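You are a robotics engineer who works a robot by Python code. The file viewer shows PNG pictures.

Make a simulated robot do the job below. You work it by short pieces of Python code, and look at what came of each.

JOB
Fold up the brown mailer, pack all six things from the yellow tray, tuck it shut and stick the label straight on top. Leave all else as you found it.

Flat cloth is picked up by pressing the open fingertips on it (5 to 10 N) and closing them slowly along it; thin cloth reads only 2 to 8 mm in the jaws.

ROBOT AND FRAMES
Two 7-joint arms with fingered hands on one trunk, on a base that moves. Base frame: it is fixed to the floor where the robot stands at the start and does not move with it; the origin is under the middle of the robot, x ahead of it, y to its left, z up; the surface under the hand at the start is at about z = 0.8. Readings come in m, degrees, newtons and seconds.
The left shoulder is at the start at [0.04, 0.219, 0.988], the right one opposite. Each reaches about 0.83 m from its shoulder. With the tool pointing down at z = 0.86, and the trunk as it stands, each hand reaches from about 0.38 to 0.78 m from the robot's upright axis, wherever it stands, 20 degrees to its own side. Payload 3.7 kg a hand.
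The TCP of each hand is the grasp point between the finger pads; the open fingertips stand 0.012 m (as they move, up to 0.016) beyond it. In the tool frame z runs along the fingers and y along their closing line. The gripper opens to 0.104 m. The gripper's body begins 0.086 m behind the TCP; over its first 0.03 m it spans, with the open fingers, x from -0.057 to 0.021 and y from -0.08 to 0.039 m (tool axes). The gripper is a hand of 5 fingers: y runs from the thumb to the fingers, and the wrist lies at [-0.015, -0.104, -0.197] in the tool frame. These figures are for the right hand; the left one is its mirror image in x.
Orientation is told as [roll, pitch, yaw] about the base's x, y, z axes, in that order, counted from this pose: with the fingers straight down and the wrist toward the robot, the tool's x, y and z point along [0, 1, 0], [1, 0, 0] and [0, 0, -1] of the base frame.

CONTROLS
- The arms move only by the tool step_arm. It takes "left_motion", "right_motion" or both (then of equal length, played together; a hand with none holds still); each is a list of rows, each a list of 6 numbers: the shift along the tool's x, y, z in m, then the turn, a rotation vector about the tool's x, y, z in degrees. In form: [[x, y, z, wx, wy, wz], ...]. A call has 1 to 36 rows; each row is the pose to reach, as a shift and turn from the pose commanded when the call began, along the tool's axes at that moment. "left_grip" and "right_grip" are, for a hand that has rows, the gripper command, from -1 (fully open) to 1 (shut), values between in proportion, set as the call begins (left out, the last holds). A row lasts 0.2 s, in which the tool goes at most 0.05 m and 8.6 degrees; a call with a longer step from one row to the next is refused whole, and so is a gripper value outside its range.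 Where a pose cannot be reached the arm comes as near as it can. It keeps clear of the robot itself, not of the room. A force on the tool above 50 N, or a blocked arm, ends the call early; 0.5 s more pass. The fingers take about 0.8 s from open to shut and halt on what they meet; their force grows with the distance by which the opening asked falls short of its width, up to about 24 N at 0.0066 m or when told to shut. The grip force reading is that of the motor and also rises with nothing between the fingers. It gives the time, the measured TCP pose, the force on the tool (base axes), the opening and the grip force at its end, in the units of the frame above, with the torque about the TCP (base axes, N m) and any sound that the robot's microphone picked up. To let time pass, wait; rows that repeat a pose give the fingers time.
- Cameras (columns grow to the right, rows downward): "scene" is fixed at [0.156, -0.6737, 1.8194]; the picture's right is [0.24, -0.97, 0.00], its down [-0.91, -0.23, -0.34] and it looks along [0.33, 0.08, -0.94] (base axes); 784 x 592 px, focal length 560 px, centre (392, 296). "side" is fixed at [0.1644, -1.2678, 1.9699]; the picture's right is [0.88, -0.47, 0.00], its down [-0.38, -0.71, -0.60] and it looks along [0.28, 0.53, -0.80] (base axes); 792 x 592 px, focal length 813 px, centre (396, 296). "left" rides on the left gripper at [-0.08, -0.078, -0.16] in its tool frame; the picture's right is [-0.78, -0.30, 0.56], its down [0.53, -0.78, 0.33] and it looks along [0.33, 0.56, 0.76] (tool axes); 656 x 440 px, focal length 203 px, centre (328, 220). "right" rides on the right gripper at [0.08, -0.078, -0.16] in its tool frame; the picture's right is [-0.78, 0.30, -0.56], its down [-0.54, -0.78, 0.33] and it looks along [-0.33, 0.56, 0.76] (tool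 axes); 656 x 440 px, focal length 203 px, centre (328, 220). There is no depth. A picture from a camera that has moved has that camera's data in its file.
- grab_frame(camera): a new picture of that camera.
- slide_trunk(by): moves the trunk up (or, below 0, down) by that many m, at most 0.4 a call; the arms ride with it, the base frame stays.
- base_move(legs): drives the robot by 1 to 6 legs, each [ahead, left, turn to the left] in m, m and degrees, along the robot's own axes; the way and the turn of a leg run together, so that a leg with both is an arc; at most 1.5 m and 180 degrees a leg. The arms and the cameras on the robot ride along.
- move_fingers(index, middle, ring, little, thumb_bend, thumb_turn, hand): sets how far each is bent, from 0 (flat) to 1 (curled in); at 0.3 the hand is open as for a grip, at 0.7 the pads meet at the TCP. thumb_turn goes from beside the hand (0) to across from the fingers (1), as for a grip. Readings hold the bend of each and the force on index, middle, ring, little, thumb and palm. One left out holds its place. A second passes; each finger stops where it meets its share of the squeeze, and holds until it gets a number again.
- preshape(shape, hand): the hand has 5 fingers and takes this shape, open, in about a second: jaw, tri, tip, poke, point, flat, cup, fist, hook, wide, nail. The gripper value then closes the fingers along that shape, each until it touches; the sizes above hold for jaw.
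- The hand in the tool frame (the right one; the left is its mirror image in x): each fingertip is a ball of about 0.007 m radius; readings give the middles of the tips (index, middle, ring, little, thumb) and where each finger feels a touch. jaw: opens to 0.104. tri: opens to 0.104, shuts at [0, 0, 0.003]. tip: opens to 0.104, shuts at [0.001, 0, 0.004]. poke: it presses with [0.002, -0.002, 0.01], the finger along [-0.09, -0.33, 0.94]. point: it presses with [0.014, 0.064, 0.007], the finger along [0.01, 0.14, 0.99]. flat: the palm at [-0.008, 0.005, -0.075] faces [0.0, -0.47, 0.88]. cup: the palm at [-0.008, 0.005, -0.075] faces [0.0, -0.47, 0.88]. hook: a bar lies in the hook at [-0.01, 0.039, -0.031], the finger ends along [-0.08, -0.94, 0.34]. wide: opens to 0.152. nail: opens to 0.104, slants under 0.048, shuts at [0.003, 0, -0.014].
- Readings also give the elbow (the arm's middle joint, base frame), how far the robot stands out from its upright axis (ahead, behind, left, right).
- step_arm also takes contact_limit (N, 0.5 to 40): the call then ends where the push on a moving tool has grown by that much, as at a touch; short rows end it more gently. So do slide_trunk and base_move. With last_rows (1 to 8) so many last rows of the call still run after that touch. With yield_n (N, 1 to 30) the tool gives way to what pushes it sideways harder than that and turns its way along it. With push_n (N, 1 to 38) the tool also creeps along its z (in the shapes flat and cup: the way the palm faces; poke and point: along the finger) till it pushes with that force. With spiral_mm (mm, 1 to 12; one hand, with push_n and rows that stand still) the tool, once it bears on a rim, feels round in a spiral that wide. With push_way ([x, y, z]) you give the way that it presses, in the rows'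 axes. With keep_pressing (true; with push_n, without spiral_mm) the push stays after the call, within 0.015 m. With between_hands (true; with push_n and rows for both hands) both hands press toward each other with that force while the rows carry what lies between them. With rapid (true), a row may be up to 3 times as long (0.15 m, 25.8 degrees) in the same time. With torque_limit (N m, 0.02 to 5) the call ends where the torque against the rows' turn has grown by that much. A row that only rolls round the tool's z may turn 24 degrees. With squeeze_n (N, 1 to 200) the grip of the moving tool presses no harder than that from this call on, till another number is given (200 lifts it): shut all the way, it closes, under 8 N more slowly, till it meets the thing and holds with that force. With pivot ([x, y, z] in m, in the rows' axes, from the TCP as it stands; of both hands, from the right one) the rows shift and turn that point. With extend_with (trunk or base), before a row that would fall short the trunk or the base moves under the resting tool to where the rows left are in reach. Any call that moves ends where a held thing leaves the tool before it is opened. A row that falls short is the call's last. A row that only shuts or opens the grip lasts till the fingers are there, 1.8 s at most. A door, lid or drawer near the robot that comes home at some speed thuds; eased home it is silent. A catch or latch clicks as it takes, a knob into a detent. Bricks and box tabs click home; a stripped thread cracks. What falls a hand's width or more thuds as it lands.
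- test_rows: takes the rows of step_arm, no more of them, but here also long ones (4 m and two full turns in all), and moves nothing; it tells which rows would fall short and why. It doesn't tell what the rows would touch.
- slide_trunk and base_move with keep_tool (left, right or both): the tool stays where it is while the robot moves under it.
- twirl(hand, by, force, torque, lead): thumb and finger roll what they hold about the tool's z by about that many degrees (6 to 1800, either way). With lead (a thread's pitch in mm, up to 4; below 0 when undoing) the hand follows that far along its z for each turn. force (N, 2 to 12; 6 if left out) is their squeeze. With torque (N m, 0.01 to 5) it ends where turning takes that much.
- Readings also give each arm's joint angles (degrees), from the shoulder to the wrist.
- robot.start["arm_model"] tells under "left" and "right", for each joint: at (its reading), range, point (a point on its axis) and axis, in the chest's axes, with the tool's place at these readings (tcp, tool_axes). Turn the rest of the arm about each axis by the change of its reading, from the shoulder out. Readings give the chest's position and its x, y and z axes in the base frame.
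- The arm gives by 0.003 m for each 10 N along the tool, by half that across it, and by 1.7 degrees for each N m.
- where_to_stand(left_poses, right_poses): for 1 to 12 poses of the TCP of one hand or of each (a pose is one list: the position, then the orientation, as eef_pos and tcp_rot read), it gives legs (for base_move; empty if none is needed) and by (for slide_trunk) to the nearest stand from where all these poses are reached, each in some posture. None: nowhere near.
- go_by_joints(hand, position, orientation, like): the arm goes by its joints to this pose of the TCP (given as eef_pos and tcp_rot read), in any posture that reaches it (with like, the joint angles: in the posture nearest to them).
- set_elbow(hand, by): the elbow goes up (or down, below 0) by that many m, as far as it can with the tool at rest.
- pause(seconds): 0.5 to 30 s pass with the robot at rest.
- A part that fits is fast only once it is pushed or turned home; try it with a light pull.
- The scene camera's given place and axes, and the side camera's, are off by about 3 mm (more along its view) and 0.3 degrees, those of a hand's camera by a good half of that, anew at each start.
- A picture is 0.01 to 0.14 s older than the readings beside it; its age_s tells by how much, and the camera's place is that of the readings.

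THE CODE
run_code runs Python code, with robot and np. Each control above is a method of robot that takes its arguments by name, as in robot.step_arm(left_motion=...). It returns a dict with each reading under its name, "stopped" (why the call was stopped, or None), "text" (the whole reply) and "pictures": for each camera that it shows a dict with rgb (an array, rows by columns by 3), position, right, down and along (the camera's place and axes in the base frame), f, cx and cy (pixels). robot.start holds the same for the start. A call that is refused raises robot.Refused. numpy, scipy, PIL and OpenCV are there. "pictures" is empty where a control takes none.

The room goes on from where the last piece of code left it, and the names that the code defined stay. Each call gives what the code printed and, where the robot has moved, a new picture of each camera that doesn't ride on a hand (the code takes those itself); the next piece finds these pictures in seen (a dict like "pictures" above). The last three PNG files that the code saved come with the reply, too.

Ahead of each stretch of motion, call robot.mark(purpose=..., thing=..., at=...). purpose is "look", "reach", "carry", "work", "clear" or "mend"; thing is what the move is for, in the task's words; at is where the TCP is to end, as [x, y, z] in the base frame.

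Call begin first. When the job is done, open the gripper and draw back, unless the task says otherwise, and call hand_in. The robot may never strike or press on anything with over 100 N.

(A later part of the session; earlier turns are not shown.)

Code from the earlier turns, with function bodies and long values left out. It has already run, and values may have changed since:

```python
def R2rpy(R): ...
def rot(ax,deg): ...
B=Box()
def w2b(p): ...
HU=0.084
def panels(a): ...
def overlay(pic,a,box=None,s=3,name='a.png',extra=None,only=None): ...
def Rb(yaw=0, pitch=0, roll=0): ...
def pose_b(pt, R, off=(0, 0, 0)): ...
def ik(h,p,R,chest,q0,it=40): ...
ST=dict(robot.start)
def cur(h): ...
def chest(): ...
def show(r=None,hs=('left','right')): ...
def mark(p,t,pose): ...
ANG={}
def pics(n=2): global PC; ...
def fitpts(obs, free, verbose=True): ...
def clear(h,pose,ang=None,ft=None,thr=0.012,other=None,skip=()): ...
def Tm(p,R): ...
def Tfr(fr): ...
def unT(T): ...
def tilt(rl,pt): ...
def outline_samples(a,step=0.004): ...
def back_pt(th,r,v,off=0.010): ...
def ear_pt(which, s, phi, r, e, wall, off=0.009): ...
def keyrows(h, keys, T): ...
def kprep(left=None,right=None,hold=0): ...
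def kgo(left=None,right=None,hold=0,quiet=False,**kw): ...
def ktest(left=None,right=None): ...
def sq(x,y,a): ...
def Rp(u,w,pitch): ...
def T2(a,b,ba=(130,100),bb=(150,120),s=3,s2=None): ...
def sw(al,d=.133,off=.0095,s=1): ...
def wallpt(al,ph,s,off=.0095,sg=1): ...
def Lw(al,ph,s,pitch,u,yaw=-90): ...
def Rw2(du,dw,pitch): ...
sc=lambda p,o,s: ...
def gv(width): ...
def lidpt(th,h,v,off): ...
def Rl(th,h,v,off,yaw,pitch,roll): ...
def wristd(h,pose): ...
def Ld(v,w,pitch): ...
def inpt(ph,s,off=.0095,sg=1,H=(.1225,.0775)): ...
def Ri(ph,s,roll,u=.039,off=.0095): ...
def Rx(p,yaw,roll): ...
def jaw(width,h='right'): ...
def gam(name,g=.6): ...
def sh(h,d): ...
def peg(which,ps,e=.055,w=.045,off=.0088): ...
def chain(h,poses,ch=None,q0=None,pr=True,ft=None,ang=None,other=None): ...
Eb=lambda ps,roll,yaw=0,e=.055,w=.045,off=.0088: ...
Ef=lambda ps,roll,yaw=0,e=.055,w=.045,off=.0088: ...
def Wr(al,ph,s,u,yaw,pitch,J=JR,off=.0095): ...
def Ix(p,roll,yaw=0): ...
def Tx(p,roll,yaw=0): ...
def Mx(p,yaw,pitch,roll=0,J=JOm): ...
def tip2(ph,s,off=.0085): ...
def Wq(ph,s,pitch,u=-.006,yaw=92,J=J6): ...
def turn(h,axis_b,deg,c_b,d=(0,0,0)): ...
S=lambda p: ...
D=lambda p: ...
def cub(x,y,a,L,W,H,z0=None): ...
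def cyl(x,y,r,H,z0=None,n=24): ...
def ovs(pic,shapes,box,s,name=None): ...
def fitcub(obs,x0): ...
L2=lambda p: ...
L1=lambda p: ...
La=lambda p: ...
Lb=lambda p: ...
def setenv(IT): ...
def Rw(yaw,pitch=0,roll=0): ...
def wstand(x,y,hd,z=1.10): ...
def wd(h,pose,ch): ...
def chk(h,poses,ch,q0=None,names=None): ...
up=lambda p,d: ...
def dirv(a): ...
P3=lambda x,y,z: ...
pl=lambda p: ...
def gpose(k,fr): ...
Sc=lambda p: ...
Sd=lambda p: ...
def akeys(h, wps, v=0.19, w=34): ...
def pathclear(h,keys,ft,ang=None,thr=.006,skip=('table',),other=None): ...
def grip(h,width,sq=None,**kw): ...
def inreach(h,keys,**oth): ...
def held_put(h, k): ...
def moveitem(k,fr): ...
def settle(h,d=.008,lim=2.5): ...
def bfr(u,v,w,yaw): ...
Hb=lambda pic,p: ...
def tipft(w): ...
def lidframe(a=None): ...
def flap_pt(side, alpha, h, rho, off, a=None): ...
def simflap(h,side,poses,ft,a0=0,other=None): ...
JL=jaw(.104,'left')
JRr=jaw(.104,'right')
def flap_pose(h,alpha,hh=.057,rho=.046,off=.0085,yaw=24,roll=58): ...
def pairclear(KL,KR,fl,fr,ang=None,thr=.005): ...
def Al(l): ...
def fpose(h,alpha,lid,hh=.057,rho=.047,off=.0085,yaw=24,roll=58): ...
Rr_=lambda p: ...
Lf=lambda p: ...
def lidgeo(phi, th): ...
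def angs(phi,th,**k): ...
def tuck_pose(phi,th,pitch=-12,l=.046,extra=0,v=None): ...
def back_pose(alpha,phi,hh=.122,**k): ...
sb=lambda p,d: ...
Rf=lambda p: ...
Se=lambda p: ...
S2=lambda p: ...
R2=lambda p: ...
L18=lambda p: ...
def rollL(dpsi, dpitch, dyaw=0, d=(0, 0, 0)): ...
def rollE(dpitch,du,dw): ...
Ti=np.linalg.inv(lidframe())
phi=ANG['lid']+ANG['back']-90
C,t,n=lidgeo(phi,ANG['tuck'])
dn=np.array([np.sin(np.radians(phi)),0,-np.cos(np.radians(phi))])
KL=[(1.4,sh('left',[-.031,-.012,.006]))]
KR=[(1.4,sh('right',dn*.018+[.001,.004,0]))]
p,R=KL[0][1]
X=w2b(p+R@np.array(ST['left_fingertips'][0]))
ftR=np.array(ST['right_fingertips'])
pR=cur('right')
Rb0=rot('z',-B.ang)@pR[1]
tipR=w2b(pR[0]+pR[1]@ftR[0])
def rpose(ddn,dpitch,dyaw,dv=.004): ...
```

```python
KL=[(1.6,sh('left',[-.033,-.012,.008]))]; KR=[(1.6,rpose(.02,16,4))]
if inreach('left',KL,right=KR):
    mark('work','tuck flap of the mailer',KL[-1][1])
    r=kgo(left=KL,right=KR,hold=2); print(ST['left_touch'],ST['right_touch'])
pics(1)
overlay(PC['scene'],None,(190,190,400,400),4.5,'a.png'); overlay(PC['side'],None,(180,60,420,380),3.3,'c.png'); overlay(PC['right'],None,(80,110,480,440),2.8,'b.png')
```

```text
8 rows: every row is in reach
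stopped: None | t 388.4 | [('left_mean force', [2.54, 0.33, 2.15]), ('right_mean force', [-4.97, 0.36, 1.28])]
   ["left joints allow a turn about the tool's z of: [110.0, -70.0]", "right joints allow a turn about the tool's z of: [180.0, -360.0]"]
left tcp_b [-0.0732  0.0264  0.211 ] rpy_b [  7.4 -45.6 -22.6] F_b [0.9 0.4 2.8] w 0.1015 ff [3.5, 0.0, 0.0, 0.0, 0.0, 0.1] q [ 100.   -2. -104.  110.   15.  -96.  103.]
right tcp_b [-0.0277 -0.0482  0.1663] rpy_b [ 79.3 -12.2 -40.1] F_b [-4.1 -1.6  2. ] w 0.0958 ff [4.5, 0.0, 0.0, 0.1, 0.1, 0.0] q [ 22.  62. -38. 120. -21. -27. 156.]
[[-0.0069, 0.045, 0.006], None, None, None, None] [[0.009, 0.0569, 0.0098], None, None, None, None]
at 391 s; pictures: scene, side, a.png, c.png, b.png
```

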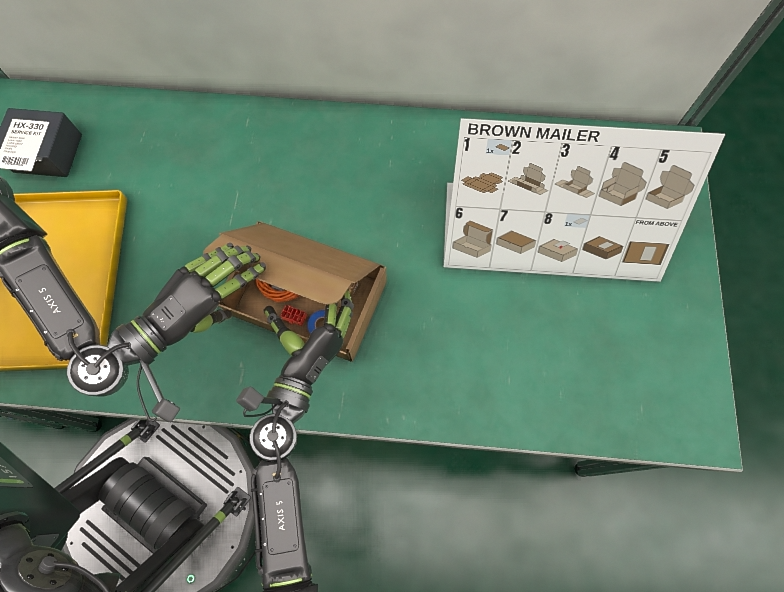

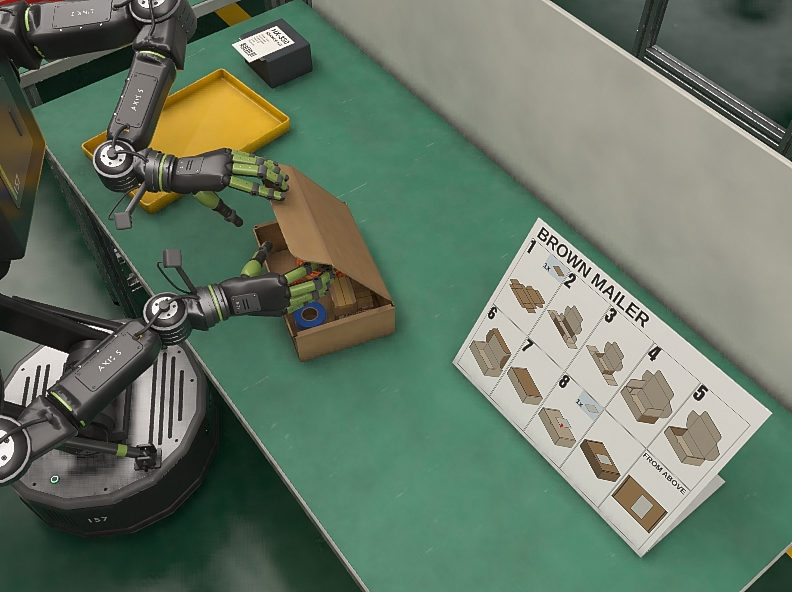

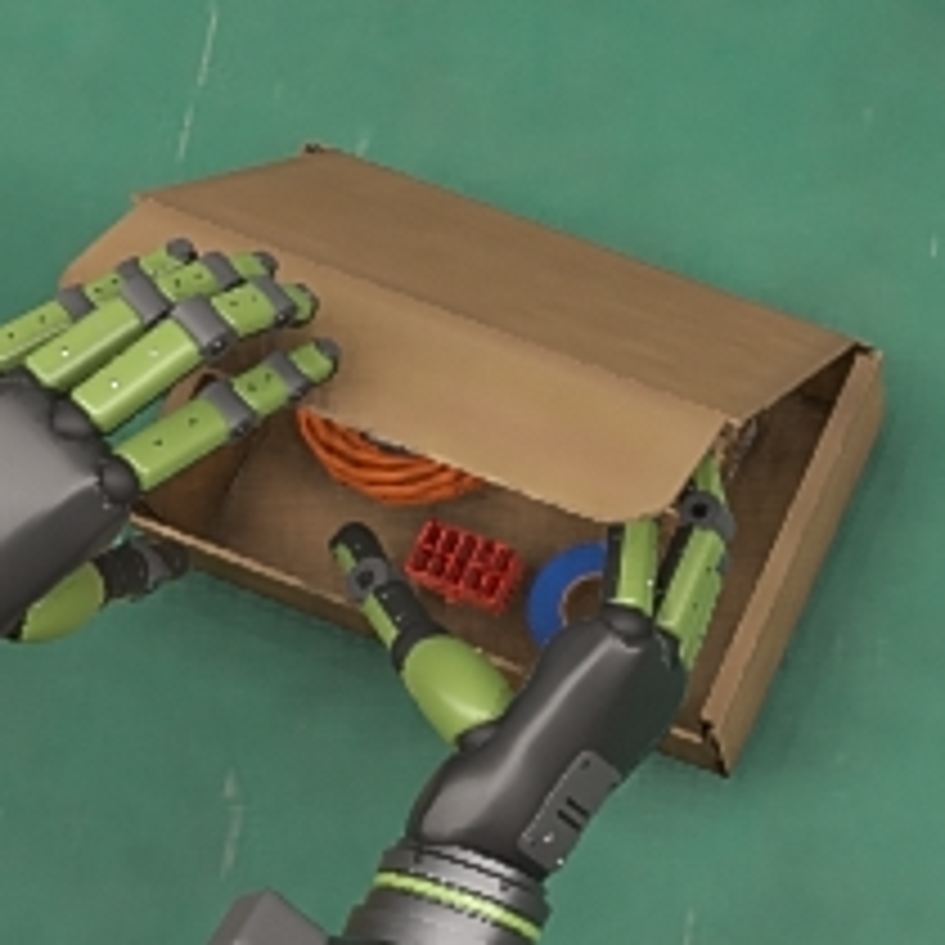

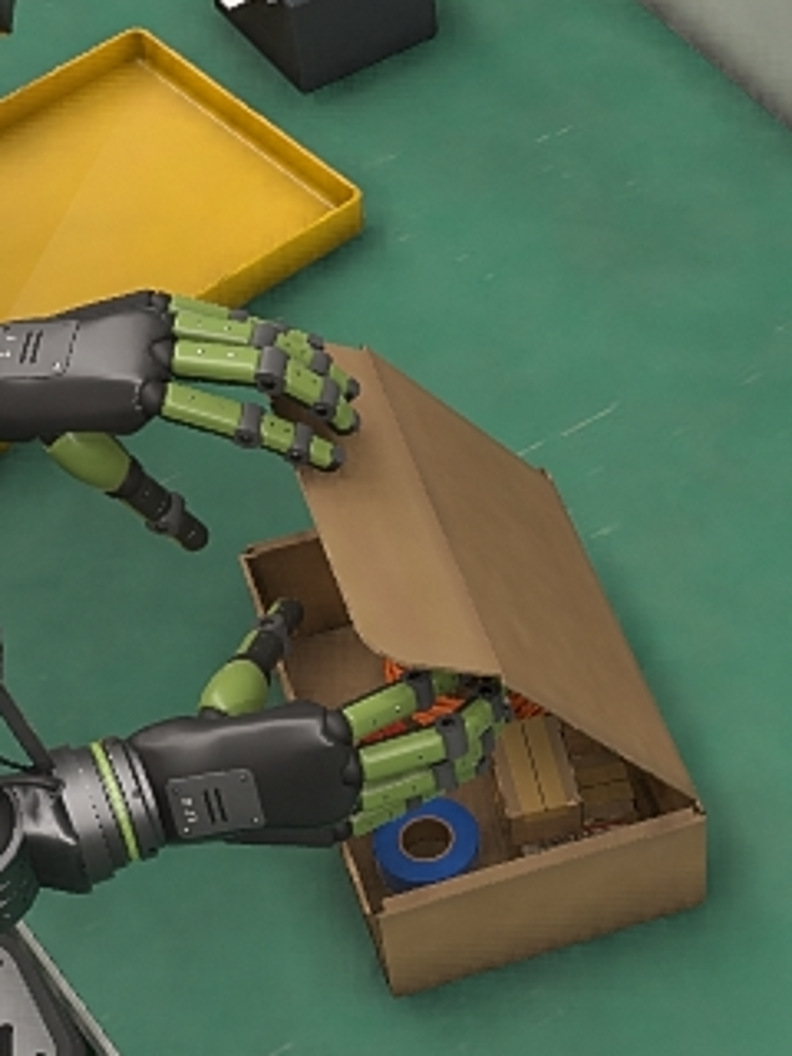

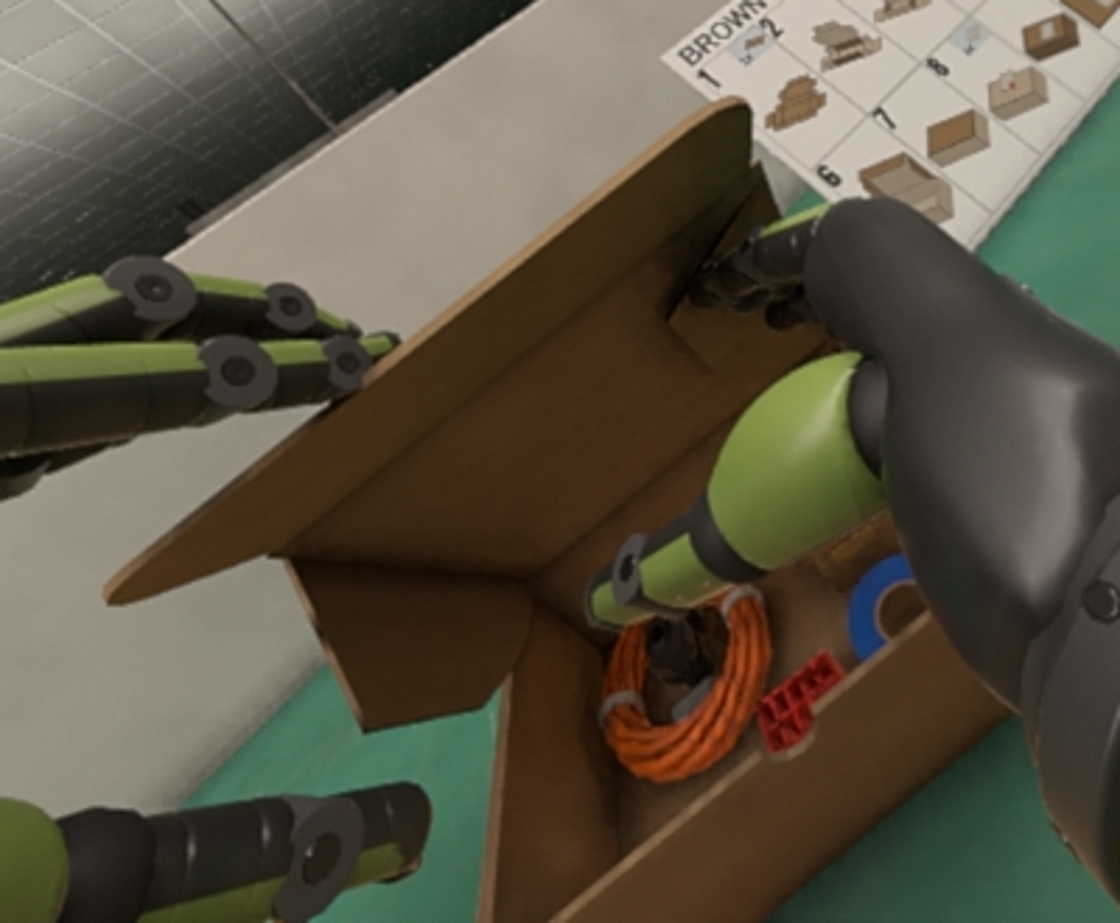

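```python
B.O[:2]=(0.465,-0.42); B.ang=-6; ANG.update(lid=38,tuck=31,dL=90,dR=174)
fitpts([(PC['scene'],'oR',2,S2((882,353))),(PC['scene'],'front',1,S2((712,738))),(PC['scene'],'back',2,S2((312,146))),(PC['scene'],'back',1,S2((866,346))),(PC['scene'],'lid',2,S2((133,196))),(PC['scene'],'lid',1,S2((737,421))),(PC['side'],'front',1,Se((368,914))),(PC['side'],'front',5,Se((240,556))),(PC['side'],'oR',2,Se((704,810))),(PC['side'],'lid',1,Se((503,683))),(PC['side'],'lid',2,Se((367,346))),(PC['side'],'tuck',3,Se((358,630))),(PC['scene'],'tuck',3,S2((597,518))),(PC['right'],'dL',5,R2((362,730))),(PC['right'],'dL',4,R2((485,707))),(PC['right'],'back',2,R2((530,582))),(PC['right'],'lid',2,R2((270,556))),(PC['right'],'lid',1,R2((760,162))),(PC['right'],'tuck',5,R2((106,597))),(PC['right'],'dR',5,R2((668,320)))],['x','y','ang','lid','tuck','dL','back','dR'])
Rz=rot('z',B.ang); phi=ANG['lid']+ANG['back']-90; C,t,n=lidgeo(phi,ANG['tuck']); print(B.O,B.ang,phi,C,C+.07*t); show()
Ti=np.linalg.inv(lidframe())
for h in('right','left'):
    p,R=cur(h)
    for x in list(ST[h+'_fingertips'])+[ST[h+'_touch'][0]]: X=w2b(p+R@np.array(x)); print(h,np.round(X,4),np.round((Ti@np.r_[X,1])[:3]-[.1595,0,0],4),np.round([(X[[0,2]]-C)@t,(X[[0,2]]-C)@n],4))
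overlay(PC['scene'],ANG,(190,190,400,400),4.5,'a.png'); overlay(PC['right'],ANG,(80,110,480,440),2.8,'b.png'); overlay(PC['left'],ANG,None,1.8,'c.png')
```

```text
{'x': 234.1, 'y': -211.5, 'ang': -7.4, 'lid': 38.5, 'tuck': 25.1, 'dL': 87.7, 'back': 86.9, 'dR': 172.0} [-0.4 -0.5 -1.6  0.7  1.6 -1.8  2.8 -0.5  0.8 -0.9  2.4  0.   0.5  0.2
  0.5 -0.8  0.1  1.9  1.5  1.  -0.2  0.2 -0.3  1.2 -0.1  0.2  1.   0.1
 -1.2 -0.1 -4.1  1.2  0.3 -1.1  0.2  0.1 -2.7  0.7  0.1 -0.1]
[ 0.46816953 -0.42309882  0.8025    ] -7.442826036458922 35.41643199591165 [-0.00723865  0.20945024] [-0.06817377  0.24390182]
left tcp_b [-0.0829  0.0401  0.211 ] rpy_b [  7.4 -45.6 -30.1] F_b [1.  0.2 2.8] w 0.1015 ff [3.5, 0.0, 0.0, 0.0, 0.0, 0.1] q [ 100.   -2. -104.  110.   15.  -96.  103.]
right tcp_b [-0.0474 -0.0398  0.1663] rpy_b [ 79.3 -12.2 -47.6] F_b [-4.3 -1.1  2. ] w 0.0958 ff [4.5, 0.0, 0.0, 0.1, 0.1, 0.0] q [ 22.  62. -38. 120. -21. -27. 156.]
right [-0.0101 -0.0721  0.1815] [ 0.1434 -0.0721  0.0185] [-0.0113 -0.0257]
right [-0.0052 -0.0826  0.1673] [ 0.129  -0.0826  0.0227] [-0.0226 -0.0357]
right [-0.0085 -0.0898  0.1522] [ 0.1186 -0.0898  0.0342] [-0.0271 -0.0504]
right [-0.024  -0.1049  0.1401] [ 0.1176 -0.1049  0.0538] [-0.0196 -0.0686]
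right [-0.0849  0.0049  0.1539] [0.1643 0.0049 0.0955] [ 0.0403 -0.0866]
right [-0.0025 -0.0721  0.1852] [ 0.142  -0.0721  0.0102] [-0.016  -0.0188]
left [-0.0525  0.0161  0.243 ] [0.2181 0.0161 0.0174] [0.0559 0.007 ]
left [-0.0402  0.0279  0.2514] [0.2177 0.0279 0.0025] [0.0493 0.0203]
left [-0.036   0.0438  0.2554] [ 0.2187  0.0438 -0.0032] [0.0477 0.0259]
left [-0.0429  0.0631  0.2673] [ 0.2323  0.0631 -0.0045] [0.0595 0.0328]
left [-0.1176  0.0604  0.1671] [0.1939 0.0604 0.1145] [ 0.0752 -0.0912]
left [-0.0544  0.0166  0.2384] [0.2154 0.0166 0.0217] [0.0553 0.0019]
at 391 s; pictures: a.png, b.png, c.png
```

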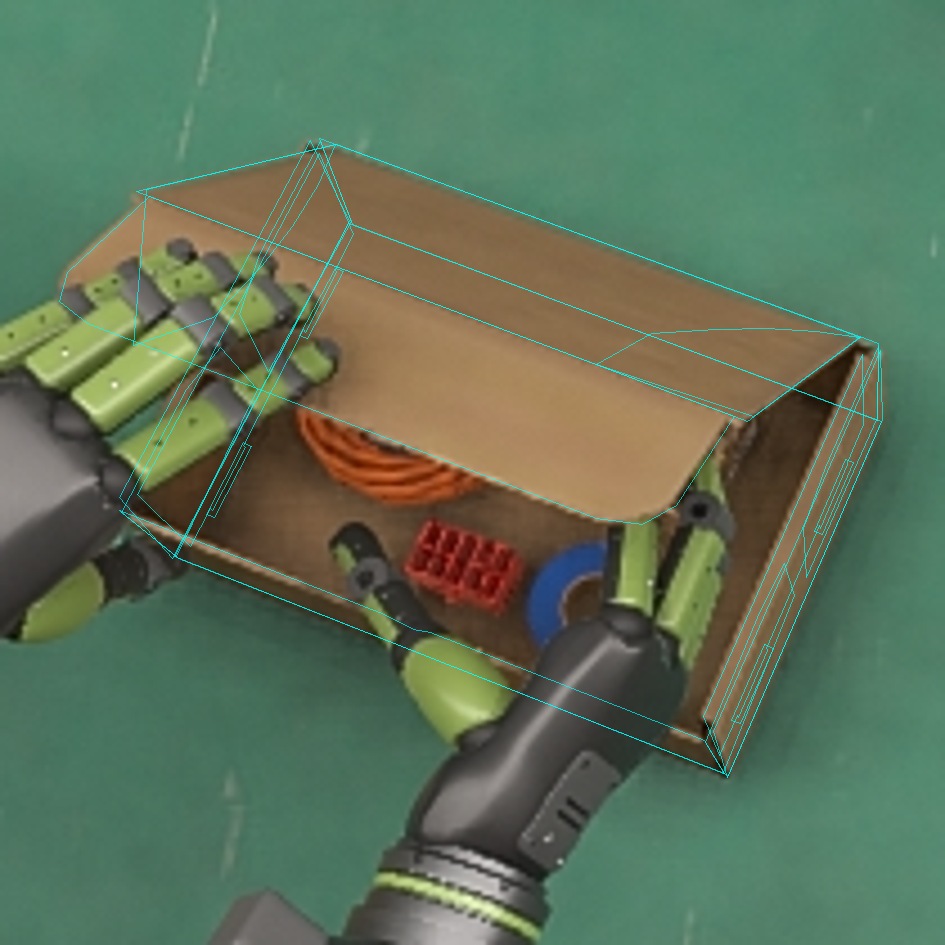

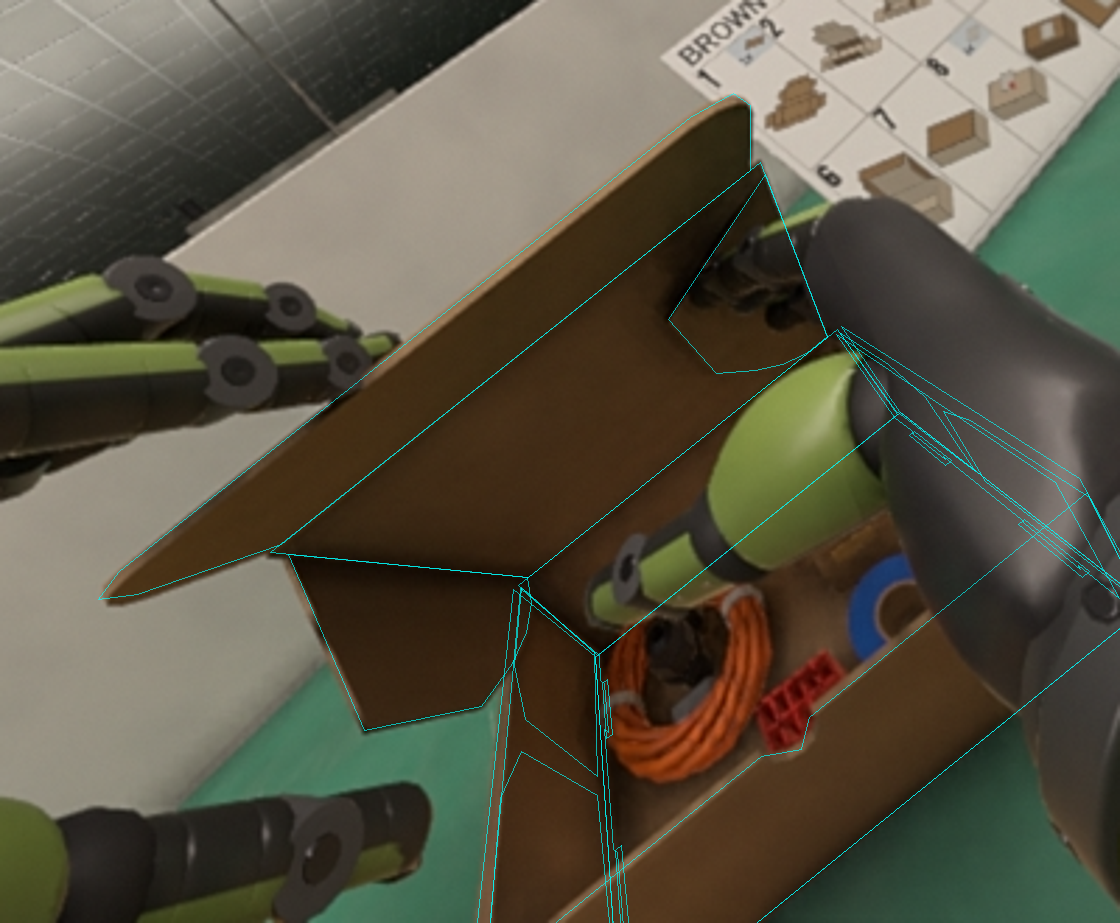

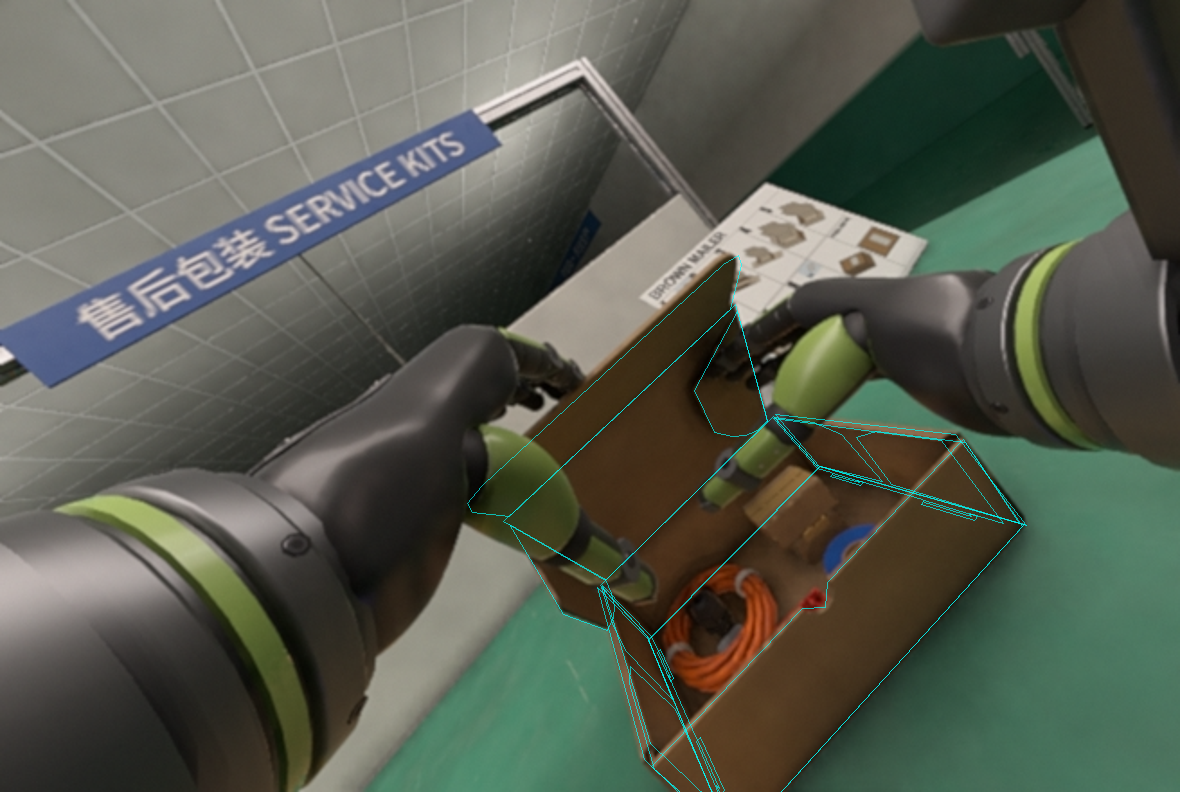

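```python
ftL=np.array(ST['left_fingertips']); pL=cur('left'); RbL=rot('z',-B.ang)@pL[1]; vL=w2b(pL[0]+pL[1]@ftL[0])[1]
def padpose(phi,th,l,dyaw=0,dpitch=0,v=None,off=.007):
    C,t,n=lidgeo(phi,th); x=C+l*t+off*n
    return pose_b([x[0],vL if v is None else v,x[1]],rot('z',dyaw)@RbL@rot('x',dpitch),ftL[0])
print(np.round(padpose(phi,ANG['tuck'],.0559)[0]-pL[0],4))
KL=[(0.6,padpose(phi,31,.0515)),(1.2,padpose(phi,43,.0495)),(1.8,padpose(phi,53,.0485))]
KR=[(0.6,sh('right',[-.003,0,.0015])),(1.8,sh('right',[-.005,0,-.001]))]
mark('work','tuck flap of the mailer',KL[-1][1])
r=kgo(left=KL,right=KR,hold=2); print(ST['left_touch'],ST['right_touch'])
pics(1); A=dict(ANG,tuck=53)
overlay(PC['scene'],A,(190,190,400,400),4.5,'a.png'); overlay(PC['side'],A,(180,60,420,380),3.3,'c.png'); overlay(PC['right'],A,(80,110,480,440),2.8,'b.png')
```

```text
[ 0. -0.  0.]
stopped: None | t 394.4 | [('left_mean force', [0.97, -1.62, 3.55]), ('right_mean force', [-3.95, 0.6, -0.4])]
   ["left joints allow a turn about the tool's z of: [110.0, -70.0]", "right joints allow a turn about the tool's z of: [180.0, -360.0]"]
left tcp_b [-0.0871  0.0408  0.1883] rpy_b [  7.4 -45.8 -30.4] F_b [ 0.9 -1.7  3.8] w 0.1015 ff [3.6, 0.1, 0.1, 0.0, 0.0, 0.0] q [  92.   -1. -103.  110.    7.  -98.  100.]
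right tcp_b [-0.0512 -0.0373  0.1651] rpy_b [ 79.2 -11.8 -47.4] F_b [-4.3  1.2 -0.8] w 0.095 ff [4.3, 0.1, 0.0, 0.1, 0.1, 0.0] q [ 16.  59. -31. 120. -17. -25. 149.]
[[-0.0065, 0.0502, 0.0062], None, None, None, None] [[0.0026, 0.0538, 0.0105], None, None, None, None]
at 397 s; pictures: scene, side, a.png, c.png, b.png
```

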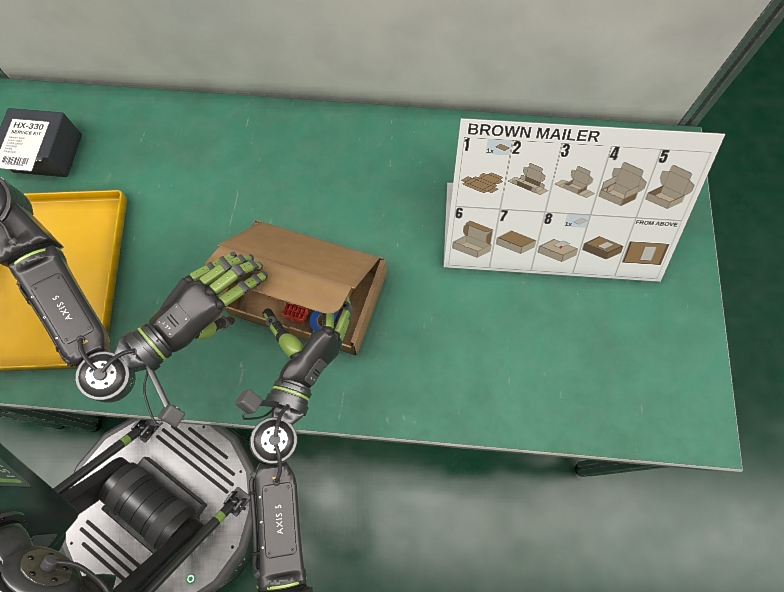

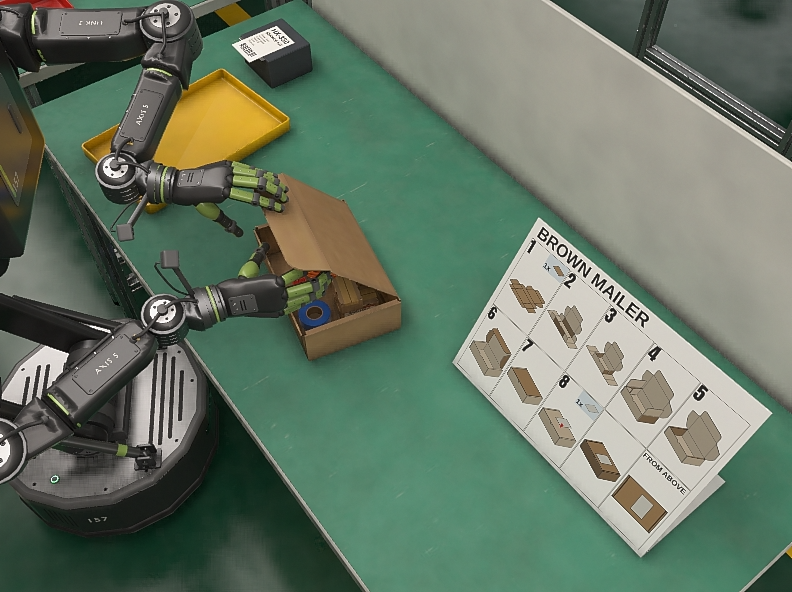

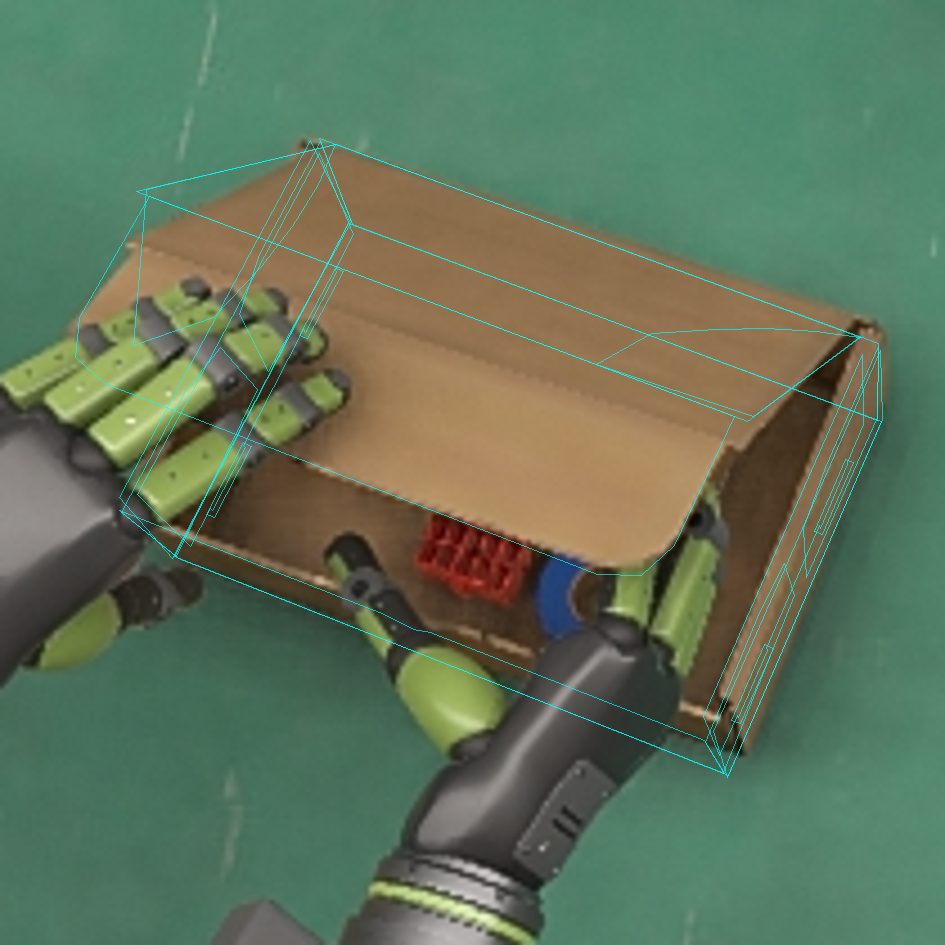

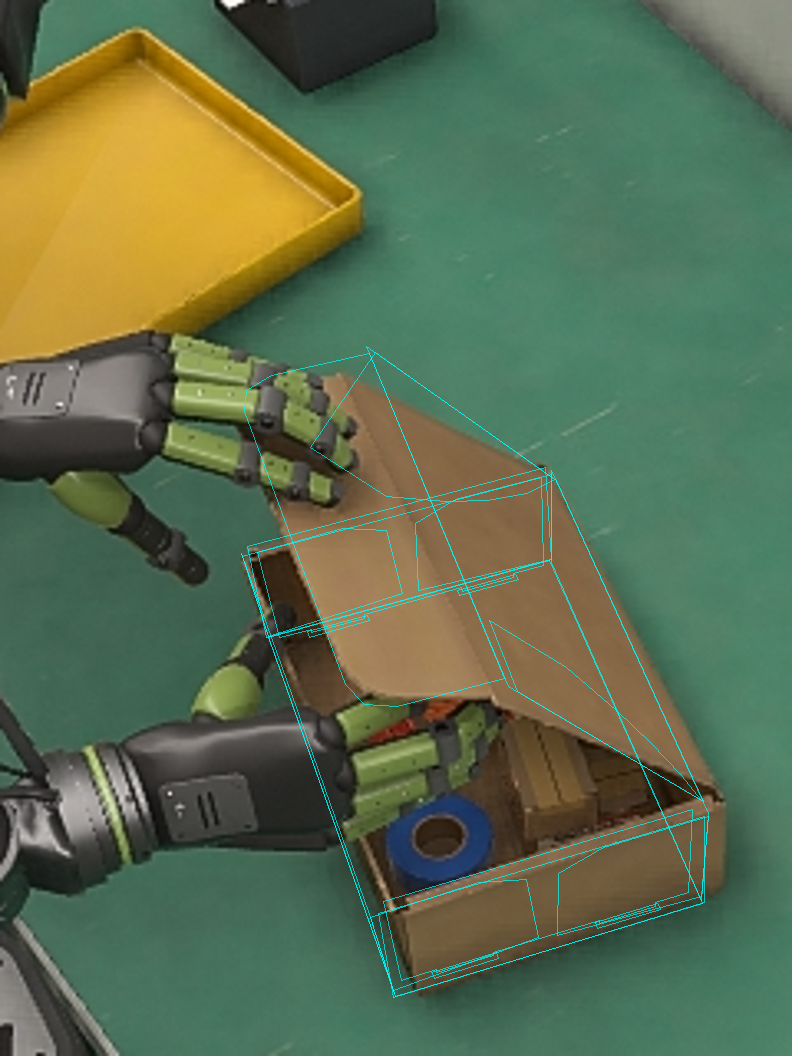

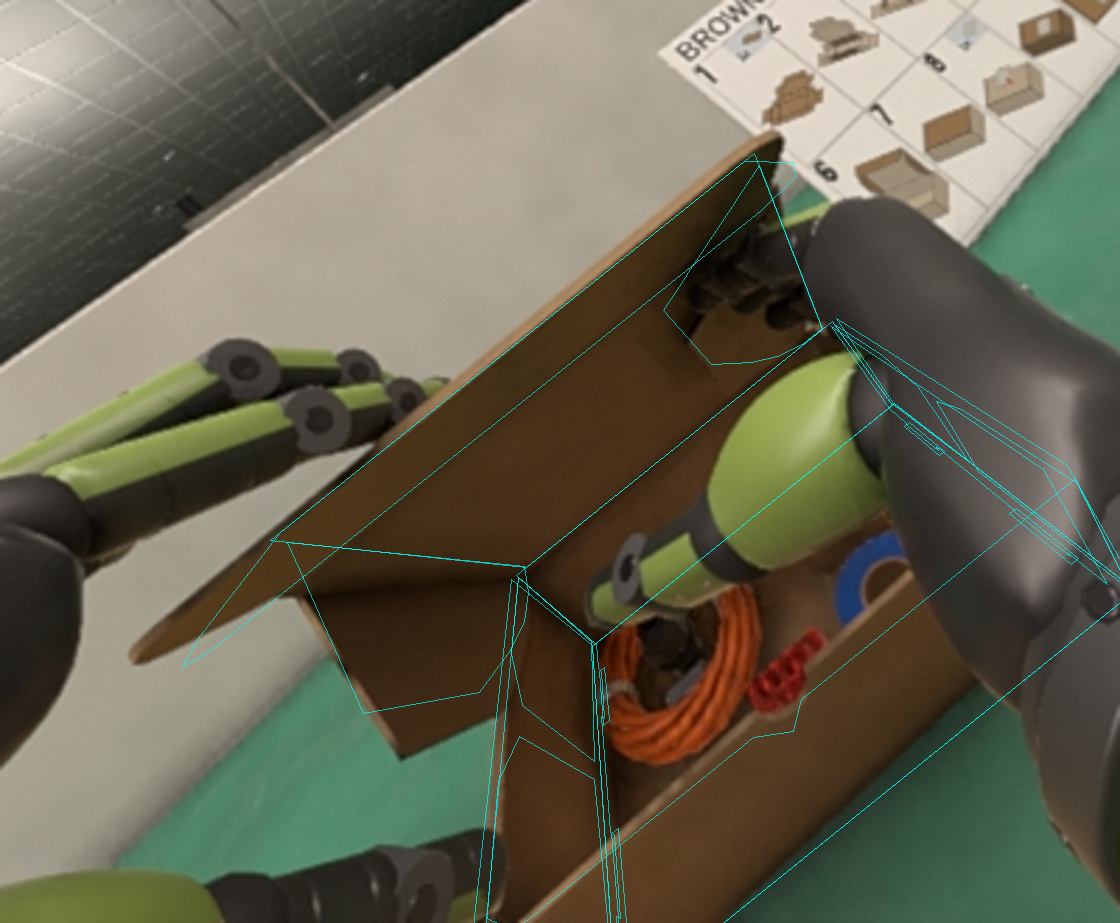

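```python
B.O[:2]=(0.475,-0.425); B.ang=-4; ANG.update(lid=46,tuck=31,dL=90,dR=172)
fitpts([(PC['scene'],'oR',2,S2((880,330))),(PC['scene'],'front',1,S2((728,718))),(PC['scene'],'back',2,S2((306,143))),(PC['scene'],'back',1,S2((866,324))),(PC['scene'],'lid',2,S2((127,244))),(PC['scene'],'lid',1,S2((745,447))),(PC['side'],'front',1,Se((390,911))),(PC['side'],'front',5,Se((245,563))),(PC['side'],'oR',2,Se((723,800))),(PC['side'],'lid',1,Se((498,706))),(PC['side'],'lid',2,Se((342,374))),(PC['side'],'tuck',3,Se((345,672))),(PC['scene'],'tuck',3,S2((597,557))),(PC['right'],'dL',5,R2((402,758))),(PC['right'],'lid',2,R2((287,597))),(PC['right'],'tuck',5,R2((131,658)))],['x','y','ang','lid','tuck','back'])
Rz=rot('z',B.ang); phi=ANG['lid']+ANG['back']-90; C,t,n=lidgeo(phi,ANG['tuck']); print(B.O,B.ang,phi,C,C+.07*t); show()
def Rt(pitch,ip=0): return Rb(0,pitch,0)@rot('y',ip)   # ip: turn about the closing line
def pinch_pose(phi,th,pitch,ip,v=0.,l=.052):
    C,t,n=lidgeo(phi,th); x=C+l*t; return pose_b([x[0],v,x[1]],Rt(pitch,ip),(0,0,.003))
for ip in(0,25,-25):
    print('ip',ip,np.round(w2b(pinch_pose(22,16,-42,ip)[0]+pinch_pose(22,16,-42,ip)[1]@np.array([.015,-.104,-.197])),3))
for h,ip,v in(('left',25,.02),('left',-25,.02),('right',0,0)):
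    print(h,ip); chk(h,[cur(h),pinch_pose(22,16,-42,ip,v),pinch_pose(8,45,-55,ip,v),pinch_pose(8,90,-78,ip,v)],chest())
def pad2(h,phi,th,l,yaw,pitch,v,ft,off=.0075):
    C,t,n=lidgeo(phi,th); x=C+l*t+off*n; return pose_b([x[0],v,x[1]],Rb(yaw,pitch,0),ft)
print('left pad'); chk('left',[cur('left')]+[pad2('left',a,b,.055,-25,-33,.0,JL[1]) for a,b in((20,55),(45,88),(68,97))],chest())
print('right pad'); chk('right',[cur('right')]+[pad2('right',a,b,.055,0,-33,.0,JRr[1]) for a,b in((20,55),(45,88),(68,97))],chest())
```

```text
{'x': 236.4, 'y': -211.6, 'ang': -4.7, 'lid': 47.2, 'tuck': 20.8, 'back': 85.8} [-0.2 -1.3 -0.8  0.2  0.7 -1.9  2.7 -2.1  0.2  0.8  0.1  0.3  0.8  0.9
 -1.1 -1.2 -0.7  1.   0.5  0.7 -1.   0.3  0.3 -1.   1.1  0.9  1.7 -2.6
 -1.6 -2.1 -2.7  1.9]
[ 0.47287032 -0.42310504  0.8025    ] -4.718985371151772 42.99321985740096 [-0.02262606  0.19561681] [-0.08543538  0.22651972]
left tcp_b [-0.0897  0.0445  0.1883] rpy_b [  7.4 -45.8 -33.1] F_b [ 0.8 -1.7  3.8] w 0.1015 ff [3.6, 0.1, 0.1, 0.0, 0.0, 0.0] q [  92.   -1. -103.  110.    7.  -98.  100.]
right tcp_b [-0.0576 -0.0353  0.1651] rpy_b [ 79.2 -11.8 -50.1] F_b [-4.2  1.4 -0.8] w 0.095 ff [4.3, 0.1, 0.0, 0.1, 0.1, 0.0] q [ 16.  59. -31. 120. -17. -25. 149.]
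ip 0 [-0.215  0.015  0.348]
ip 25 [-0.207 -0.071  0.339]
ip -25 [-0.198  0.098  0.329]
left 25
0 [  92.   -1. -103.  110.    7.  -98.   99.] err 0.0000 0.381 elbow [0.36 0.2  0.01] wrist [ 0.27 -0.08 -0.06]
1 [ 102.  -21. -101.   61.   31. -112.   85.] err 0.0534 0.591 elbow [0.33 0.09 0.01] wrist [ 0.4  -0.2   0.03]
2 [  94.  -21. -100.   59.    8. -113.   82.] err 0.0584 0.598 elbow [ 0.33  0.09 -0.03] wrist [ 0.41 -0.19 -0.02]
3 [  65.  -21.  -84.   50.  -57. -108.   72.] err 0.0749 0.614 elbow [ 0.32  0.09 -0.09] wrist [ 0.41 -0.18 -0.15]
left -25
0 [  92.   -1. -103.  110.    7.  -98.   99.] err 0.0000 0.381 elbow [0.36 0.2  0.01] wrist [ 0.27 -0.08 -0.06]
1 [ 92.   1. -89.  95.  10. -91. 108.] err 0.0000 0.441 elbow [0.36 0.2  0.01] wrist [ 0.35 -0.09  0.02]
2 [ 92.   1. -97.  92.  -3. -87. 111.] err 0.0000 0.452 elbow [0.36 0.21 0.01] wrist [ 0.37 -0.08 -0.03]
3 [  87.   -3. -114.   85.  -28.  -95.  120.] err 0.0000 0.474 elbow [ 0.35  0.18 -0.03] wrist [ 0.37 -0.08 -0.14]
right 0
0 [ 16.  59. -31. 120. -17. -25. 149.] err 0.0000 0.338 elbow [ 0.1  -0.48 -0.16] wrist [ 0.33 -0.3  -0.14]
1 [ 81.  56. -72. 121.  25. -53.  66.] err 0.0000 0.338 elbow [ 0.23 -0.47 -0.02] wrist [ 0.37 -0.22  0.04]
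2 [ 71.  53. -69. 117.  -0. -46.  78.] err 0.0000 0.352 elbow [ 0.23 -0.46 -0.06] wrist [ 0.39 -0.22 -0.01]
3 [ 41.  48. -55. 112. -62. -39. 111.] err 0.0002 0.375 elbow [ 0.2  -0.44 -0.16] wrist [ 0.39 -0.22 -0.14]
left pad
0 [  92.   -1. -103.  110.    7.  -98.   99.] err 0.0000 0.381 elbow [0.36 0.2  0.01] wrist [ 0.27 -0.08 -0.06]
1 [ 95.  -4. -90.  97.  24. -91.  92.] err 0.0001 0.432 elbow [0.35 0.18 0.03] wrist [ 0.32 -0.11  0.02]
2 [  86.   -9. -100.  101.   16.  -98.  102.] err 0.0000 0.418 elbow [ 0.35  0.15 -0.03] wrist [ 0.27 -0.13 -0.07]
3 [  79.  -11. -109.   97.    9.  -96.  108.] err 0.0000 0.434 elbow [ 0.34  0.14 -0.07] wrist [ 0.25 -0.13 -0.14]
right pad
0 [ 16.  59. -31. 120. -17. -25. 149.] err 0.0000 0.338 elbow [ 0.1  -0.48 -0.16] wrist [ 0.33 -0.3  -0.14]
1 [ 76.  62. -69. 132.  31. -61.  65.] err 0.0000 0.286 elbow [ 0.2  -0.49 -0.03] wrist [ 0.32 -0.23  0.02]
2 [ 59.  70. -75. 140.   7. -56.  77.] err 0.0000 0.245 elbow [ 0.15 -0.51 -0.06] wrist [ 0.27 -0.24 -0.07]
3 [ 47.  69. -79. 136. -13. -52.  86.] err 0.0000 0.265 elbow [ 0.14 -0.51 -0.09] wrist [ 0.26 -0.24 -0.14]
at 397 s; pictures: none, as the robot has not moved
```

```python
def Rp(pitch,ip=-25,tw=10): return Rb(0,pitch,0)@rot('y',ip)@rot('z',tw)
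VP=.012
def pinch_pose(phi,th,pitch,l=.052,ip=-25,tw=10):
    C,t,n=lidgeo(phi,th); x=C+l*t; return pose_b([x[0],VP,x[1]],Rp(pitch,ip,tw),(0,0,.003))
print(np.round(R2rpy(Rp(-45)),1))
ftR=np.array(ST['right_fingertips']); Rb0=rot('z',-B.ang)@cur('right')[1]
def rout(alpha,phi,hh,rho=.046,off=.0095,R=None): return pose_b(flap_pt('R',alpha,hh,rho,off,dict(ANG,lid=phi+90-ANG['back'])),Rb0 if R is None else R,ftR[0])
RW=pose_b([.0,-.225,.165],Rb(10,0,45))
KR=[(0.6,rout(148,43,.13)),(1.1,rout(120,40,.13,.048)),(1.6,rout(94,35,.13,.052,.014)),(2.2,pose_b([-.05,-.15,.155],Rb(-32,-7,68))),(3.6,RW)]
KL=[(0.6,cur('left')),(2.6,pinch_pose(23,14,-48))]
PH=[44,44,44,43,42,40,37,34,30,27,25,24,23]+[23]*5; AL=[165,157,148,137,126,115,104,94]+[92]*10
pa=kprep(KL,KR)
for i,(a,b) in enumerate(zip(pa['left'],pa['right'])):
    A=angs(PH[i],16,dR=AL[i]); print(i,clear('right',b,A,ftR,thr=.006,skip=('table',),other=(a,JL)),'| L',clear('left',a,A,JL,thr=.004,skip=('table',)))
inreach('left',KL,right=KR)
```

```text
[-15.  -48.4 -13.7]
Traceback (most recent call last):
  File "code168", line 13, in <module>
    pa=kprep(KL,KR)
  File "code55", line 19, in kprep
    assert ds<0.0495 and da<8.5,(h,ds,da)
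           ^^^^^^^^^^^^^^^^^^^^
AssertionError: ('right', np.float64(0.021494436178918264), np.float64(10.265250731277423))
at 397 s; pictures: none, as the robot has not moved
```

```python
import inspect
pics()
from PIL import Image
Image.fromarray(PC['scene']['rgb']).save('a.png'); Image.fromarray(PC['side']['rgb']).save('b.png')
Image.fromarray(np.vstack([PC['left']['rgb'],PC['right']['rgb']])).save('c.png')
```

```text
at 398 s; pictures: a.png, b.png, c.png
```

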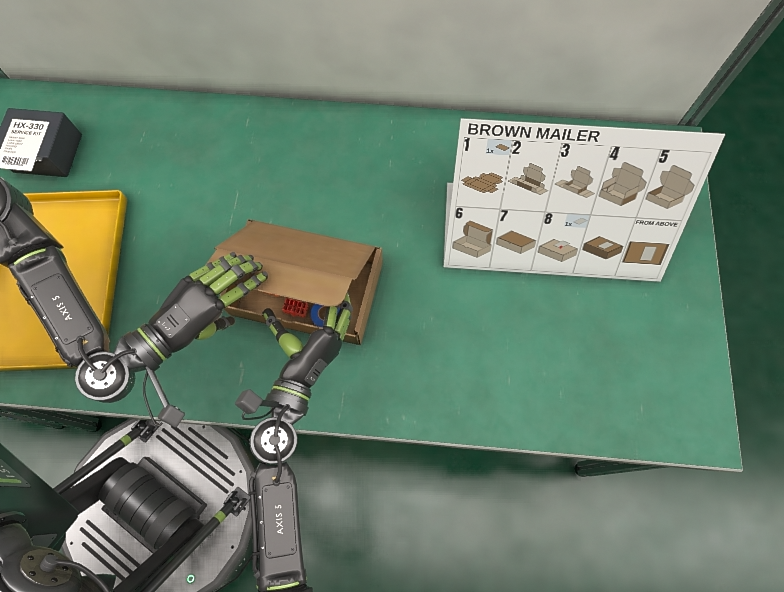

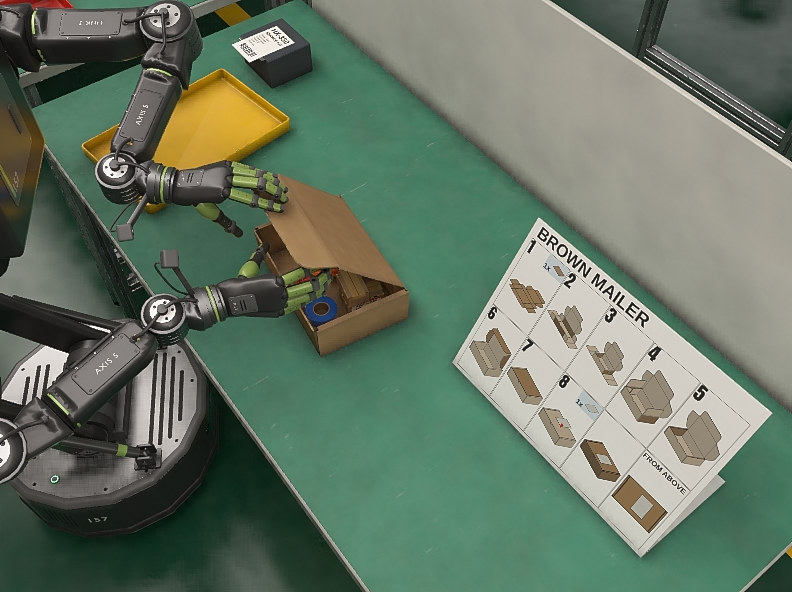

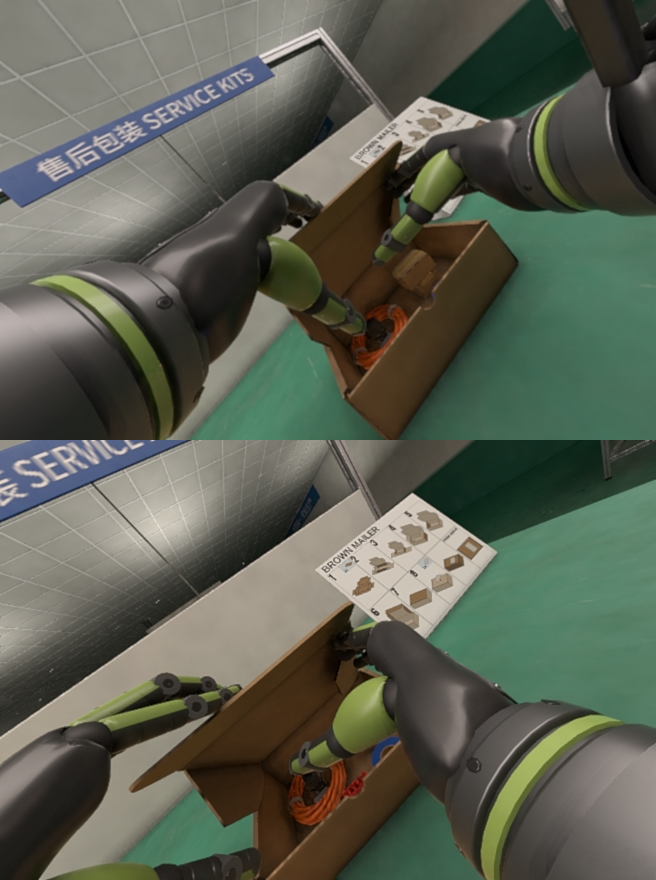

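```python
print(Rb0, ftR, VP, HU)
show()
RW=pose_b([0,-.225,.165],Rb(10,0,45))
KR=[(0.7,rout(148,43,.13)),(1.2,rout(120,40,.13,.048)),(1.7,rout(94,35,.13,.052,.014)),(2.5,pose_b([-.05,-.15,.155],Rb(-32,-7,68))),(4.2,RW)]
KL=[(0.7,cur('left')),(2.8,pinch_pose(23,14,-48))]
pa=kprep(KL,KR)
for i,(a,b) in enumerate(zip(pa['left'],pa['right'])):
    print(i,np.round(w2b(a[0]),3),np.round(w2b(a[0]+a[1]@np.array(JL[0])),3),'|',np.round(w2b(b[0]),3),np.round(w2b(b[0]+b[1]@np.array(JRr[0])),3),np.round(R2rpy(rot('z',-B.ang)@b[1])))
for k,v in panels(ANG).items():
    if k in('lid','tuck','dL','dR'): print(k,np.round(v,3).tolist())
```

```text
[[ 0.01481106  0.62814293  0.777957  ]
 [ 0.27430403 -0.75074485  0.60094881]
 [ 0.96152896  0.20449605 -0.18342146]] [[ 0.0059  0.0484  0.0054]
 [-0.0111  0.059   0.0044]
 [-0.0276  0.0588  0.0001]
 [-0.0434  0.0569 -0.0189]
 [ 0.0007 -0.0596  0.0024]] 0.012 0.084
left tcp_b [-0.0897  0.0445  0.1883] rpy_b [  7.4 -45.8 -33.1] F_b [ 0.8 -1.7  3.8] w 0.1015 ff [3.6, 0.1, 0.1, 0.0, 0.0, 0.0] q [  92.   -1. -103.  110.    7.  -98.  100.]
right tcp_b [-0.0576 -0.0353  0.1651] rpy_b [ 79.2 -11.8 -50.1] F_b [-4.2  1.4 -0.8] w 0.095 ff [4.3, 0.1, 0.0, 0.1, 0.1, 0.0] q [ 16.  59. -31. 120. -17. -25. 149.]
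Traceback (most recent call last):
  File "code171", line 7, in <module>
    pa=kprep(KL,KR)
  File "code55", line 19, in kprep
    assert ds<0.0495 and da<8.5,(h,ds,da)
           ^^^^^^^^^^^^^^^^^^^^
AssertionError: ('right', np.float64(0.015648271296455067), np.float64(8.584917511821738))
at 398 s; pictures: none, as the robot has not moved
```

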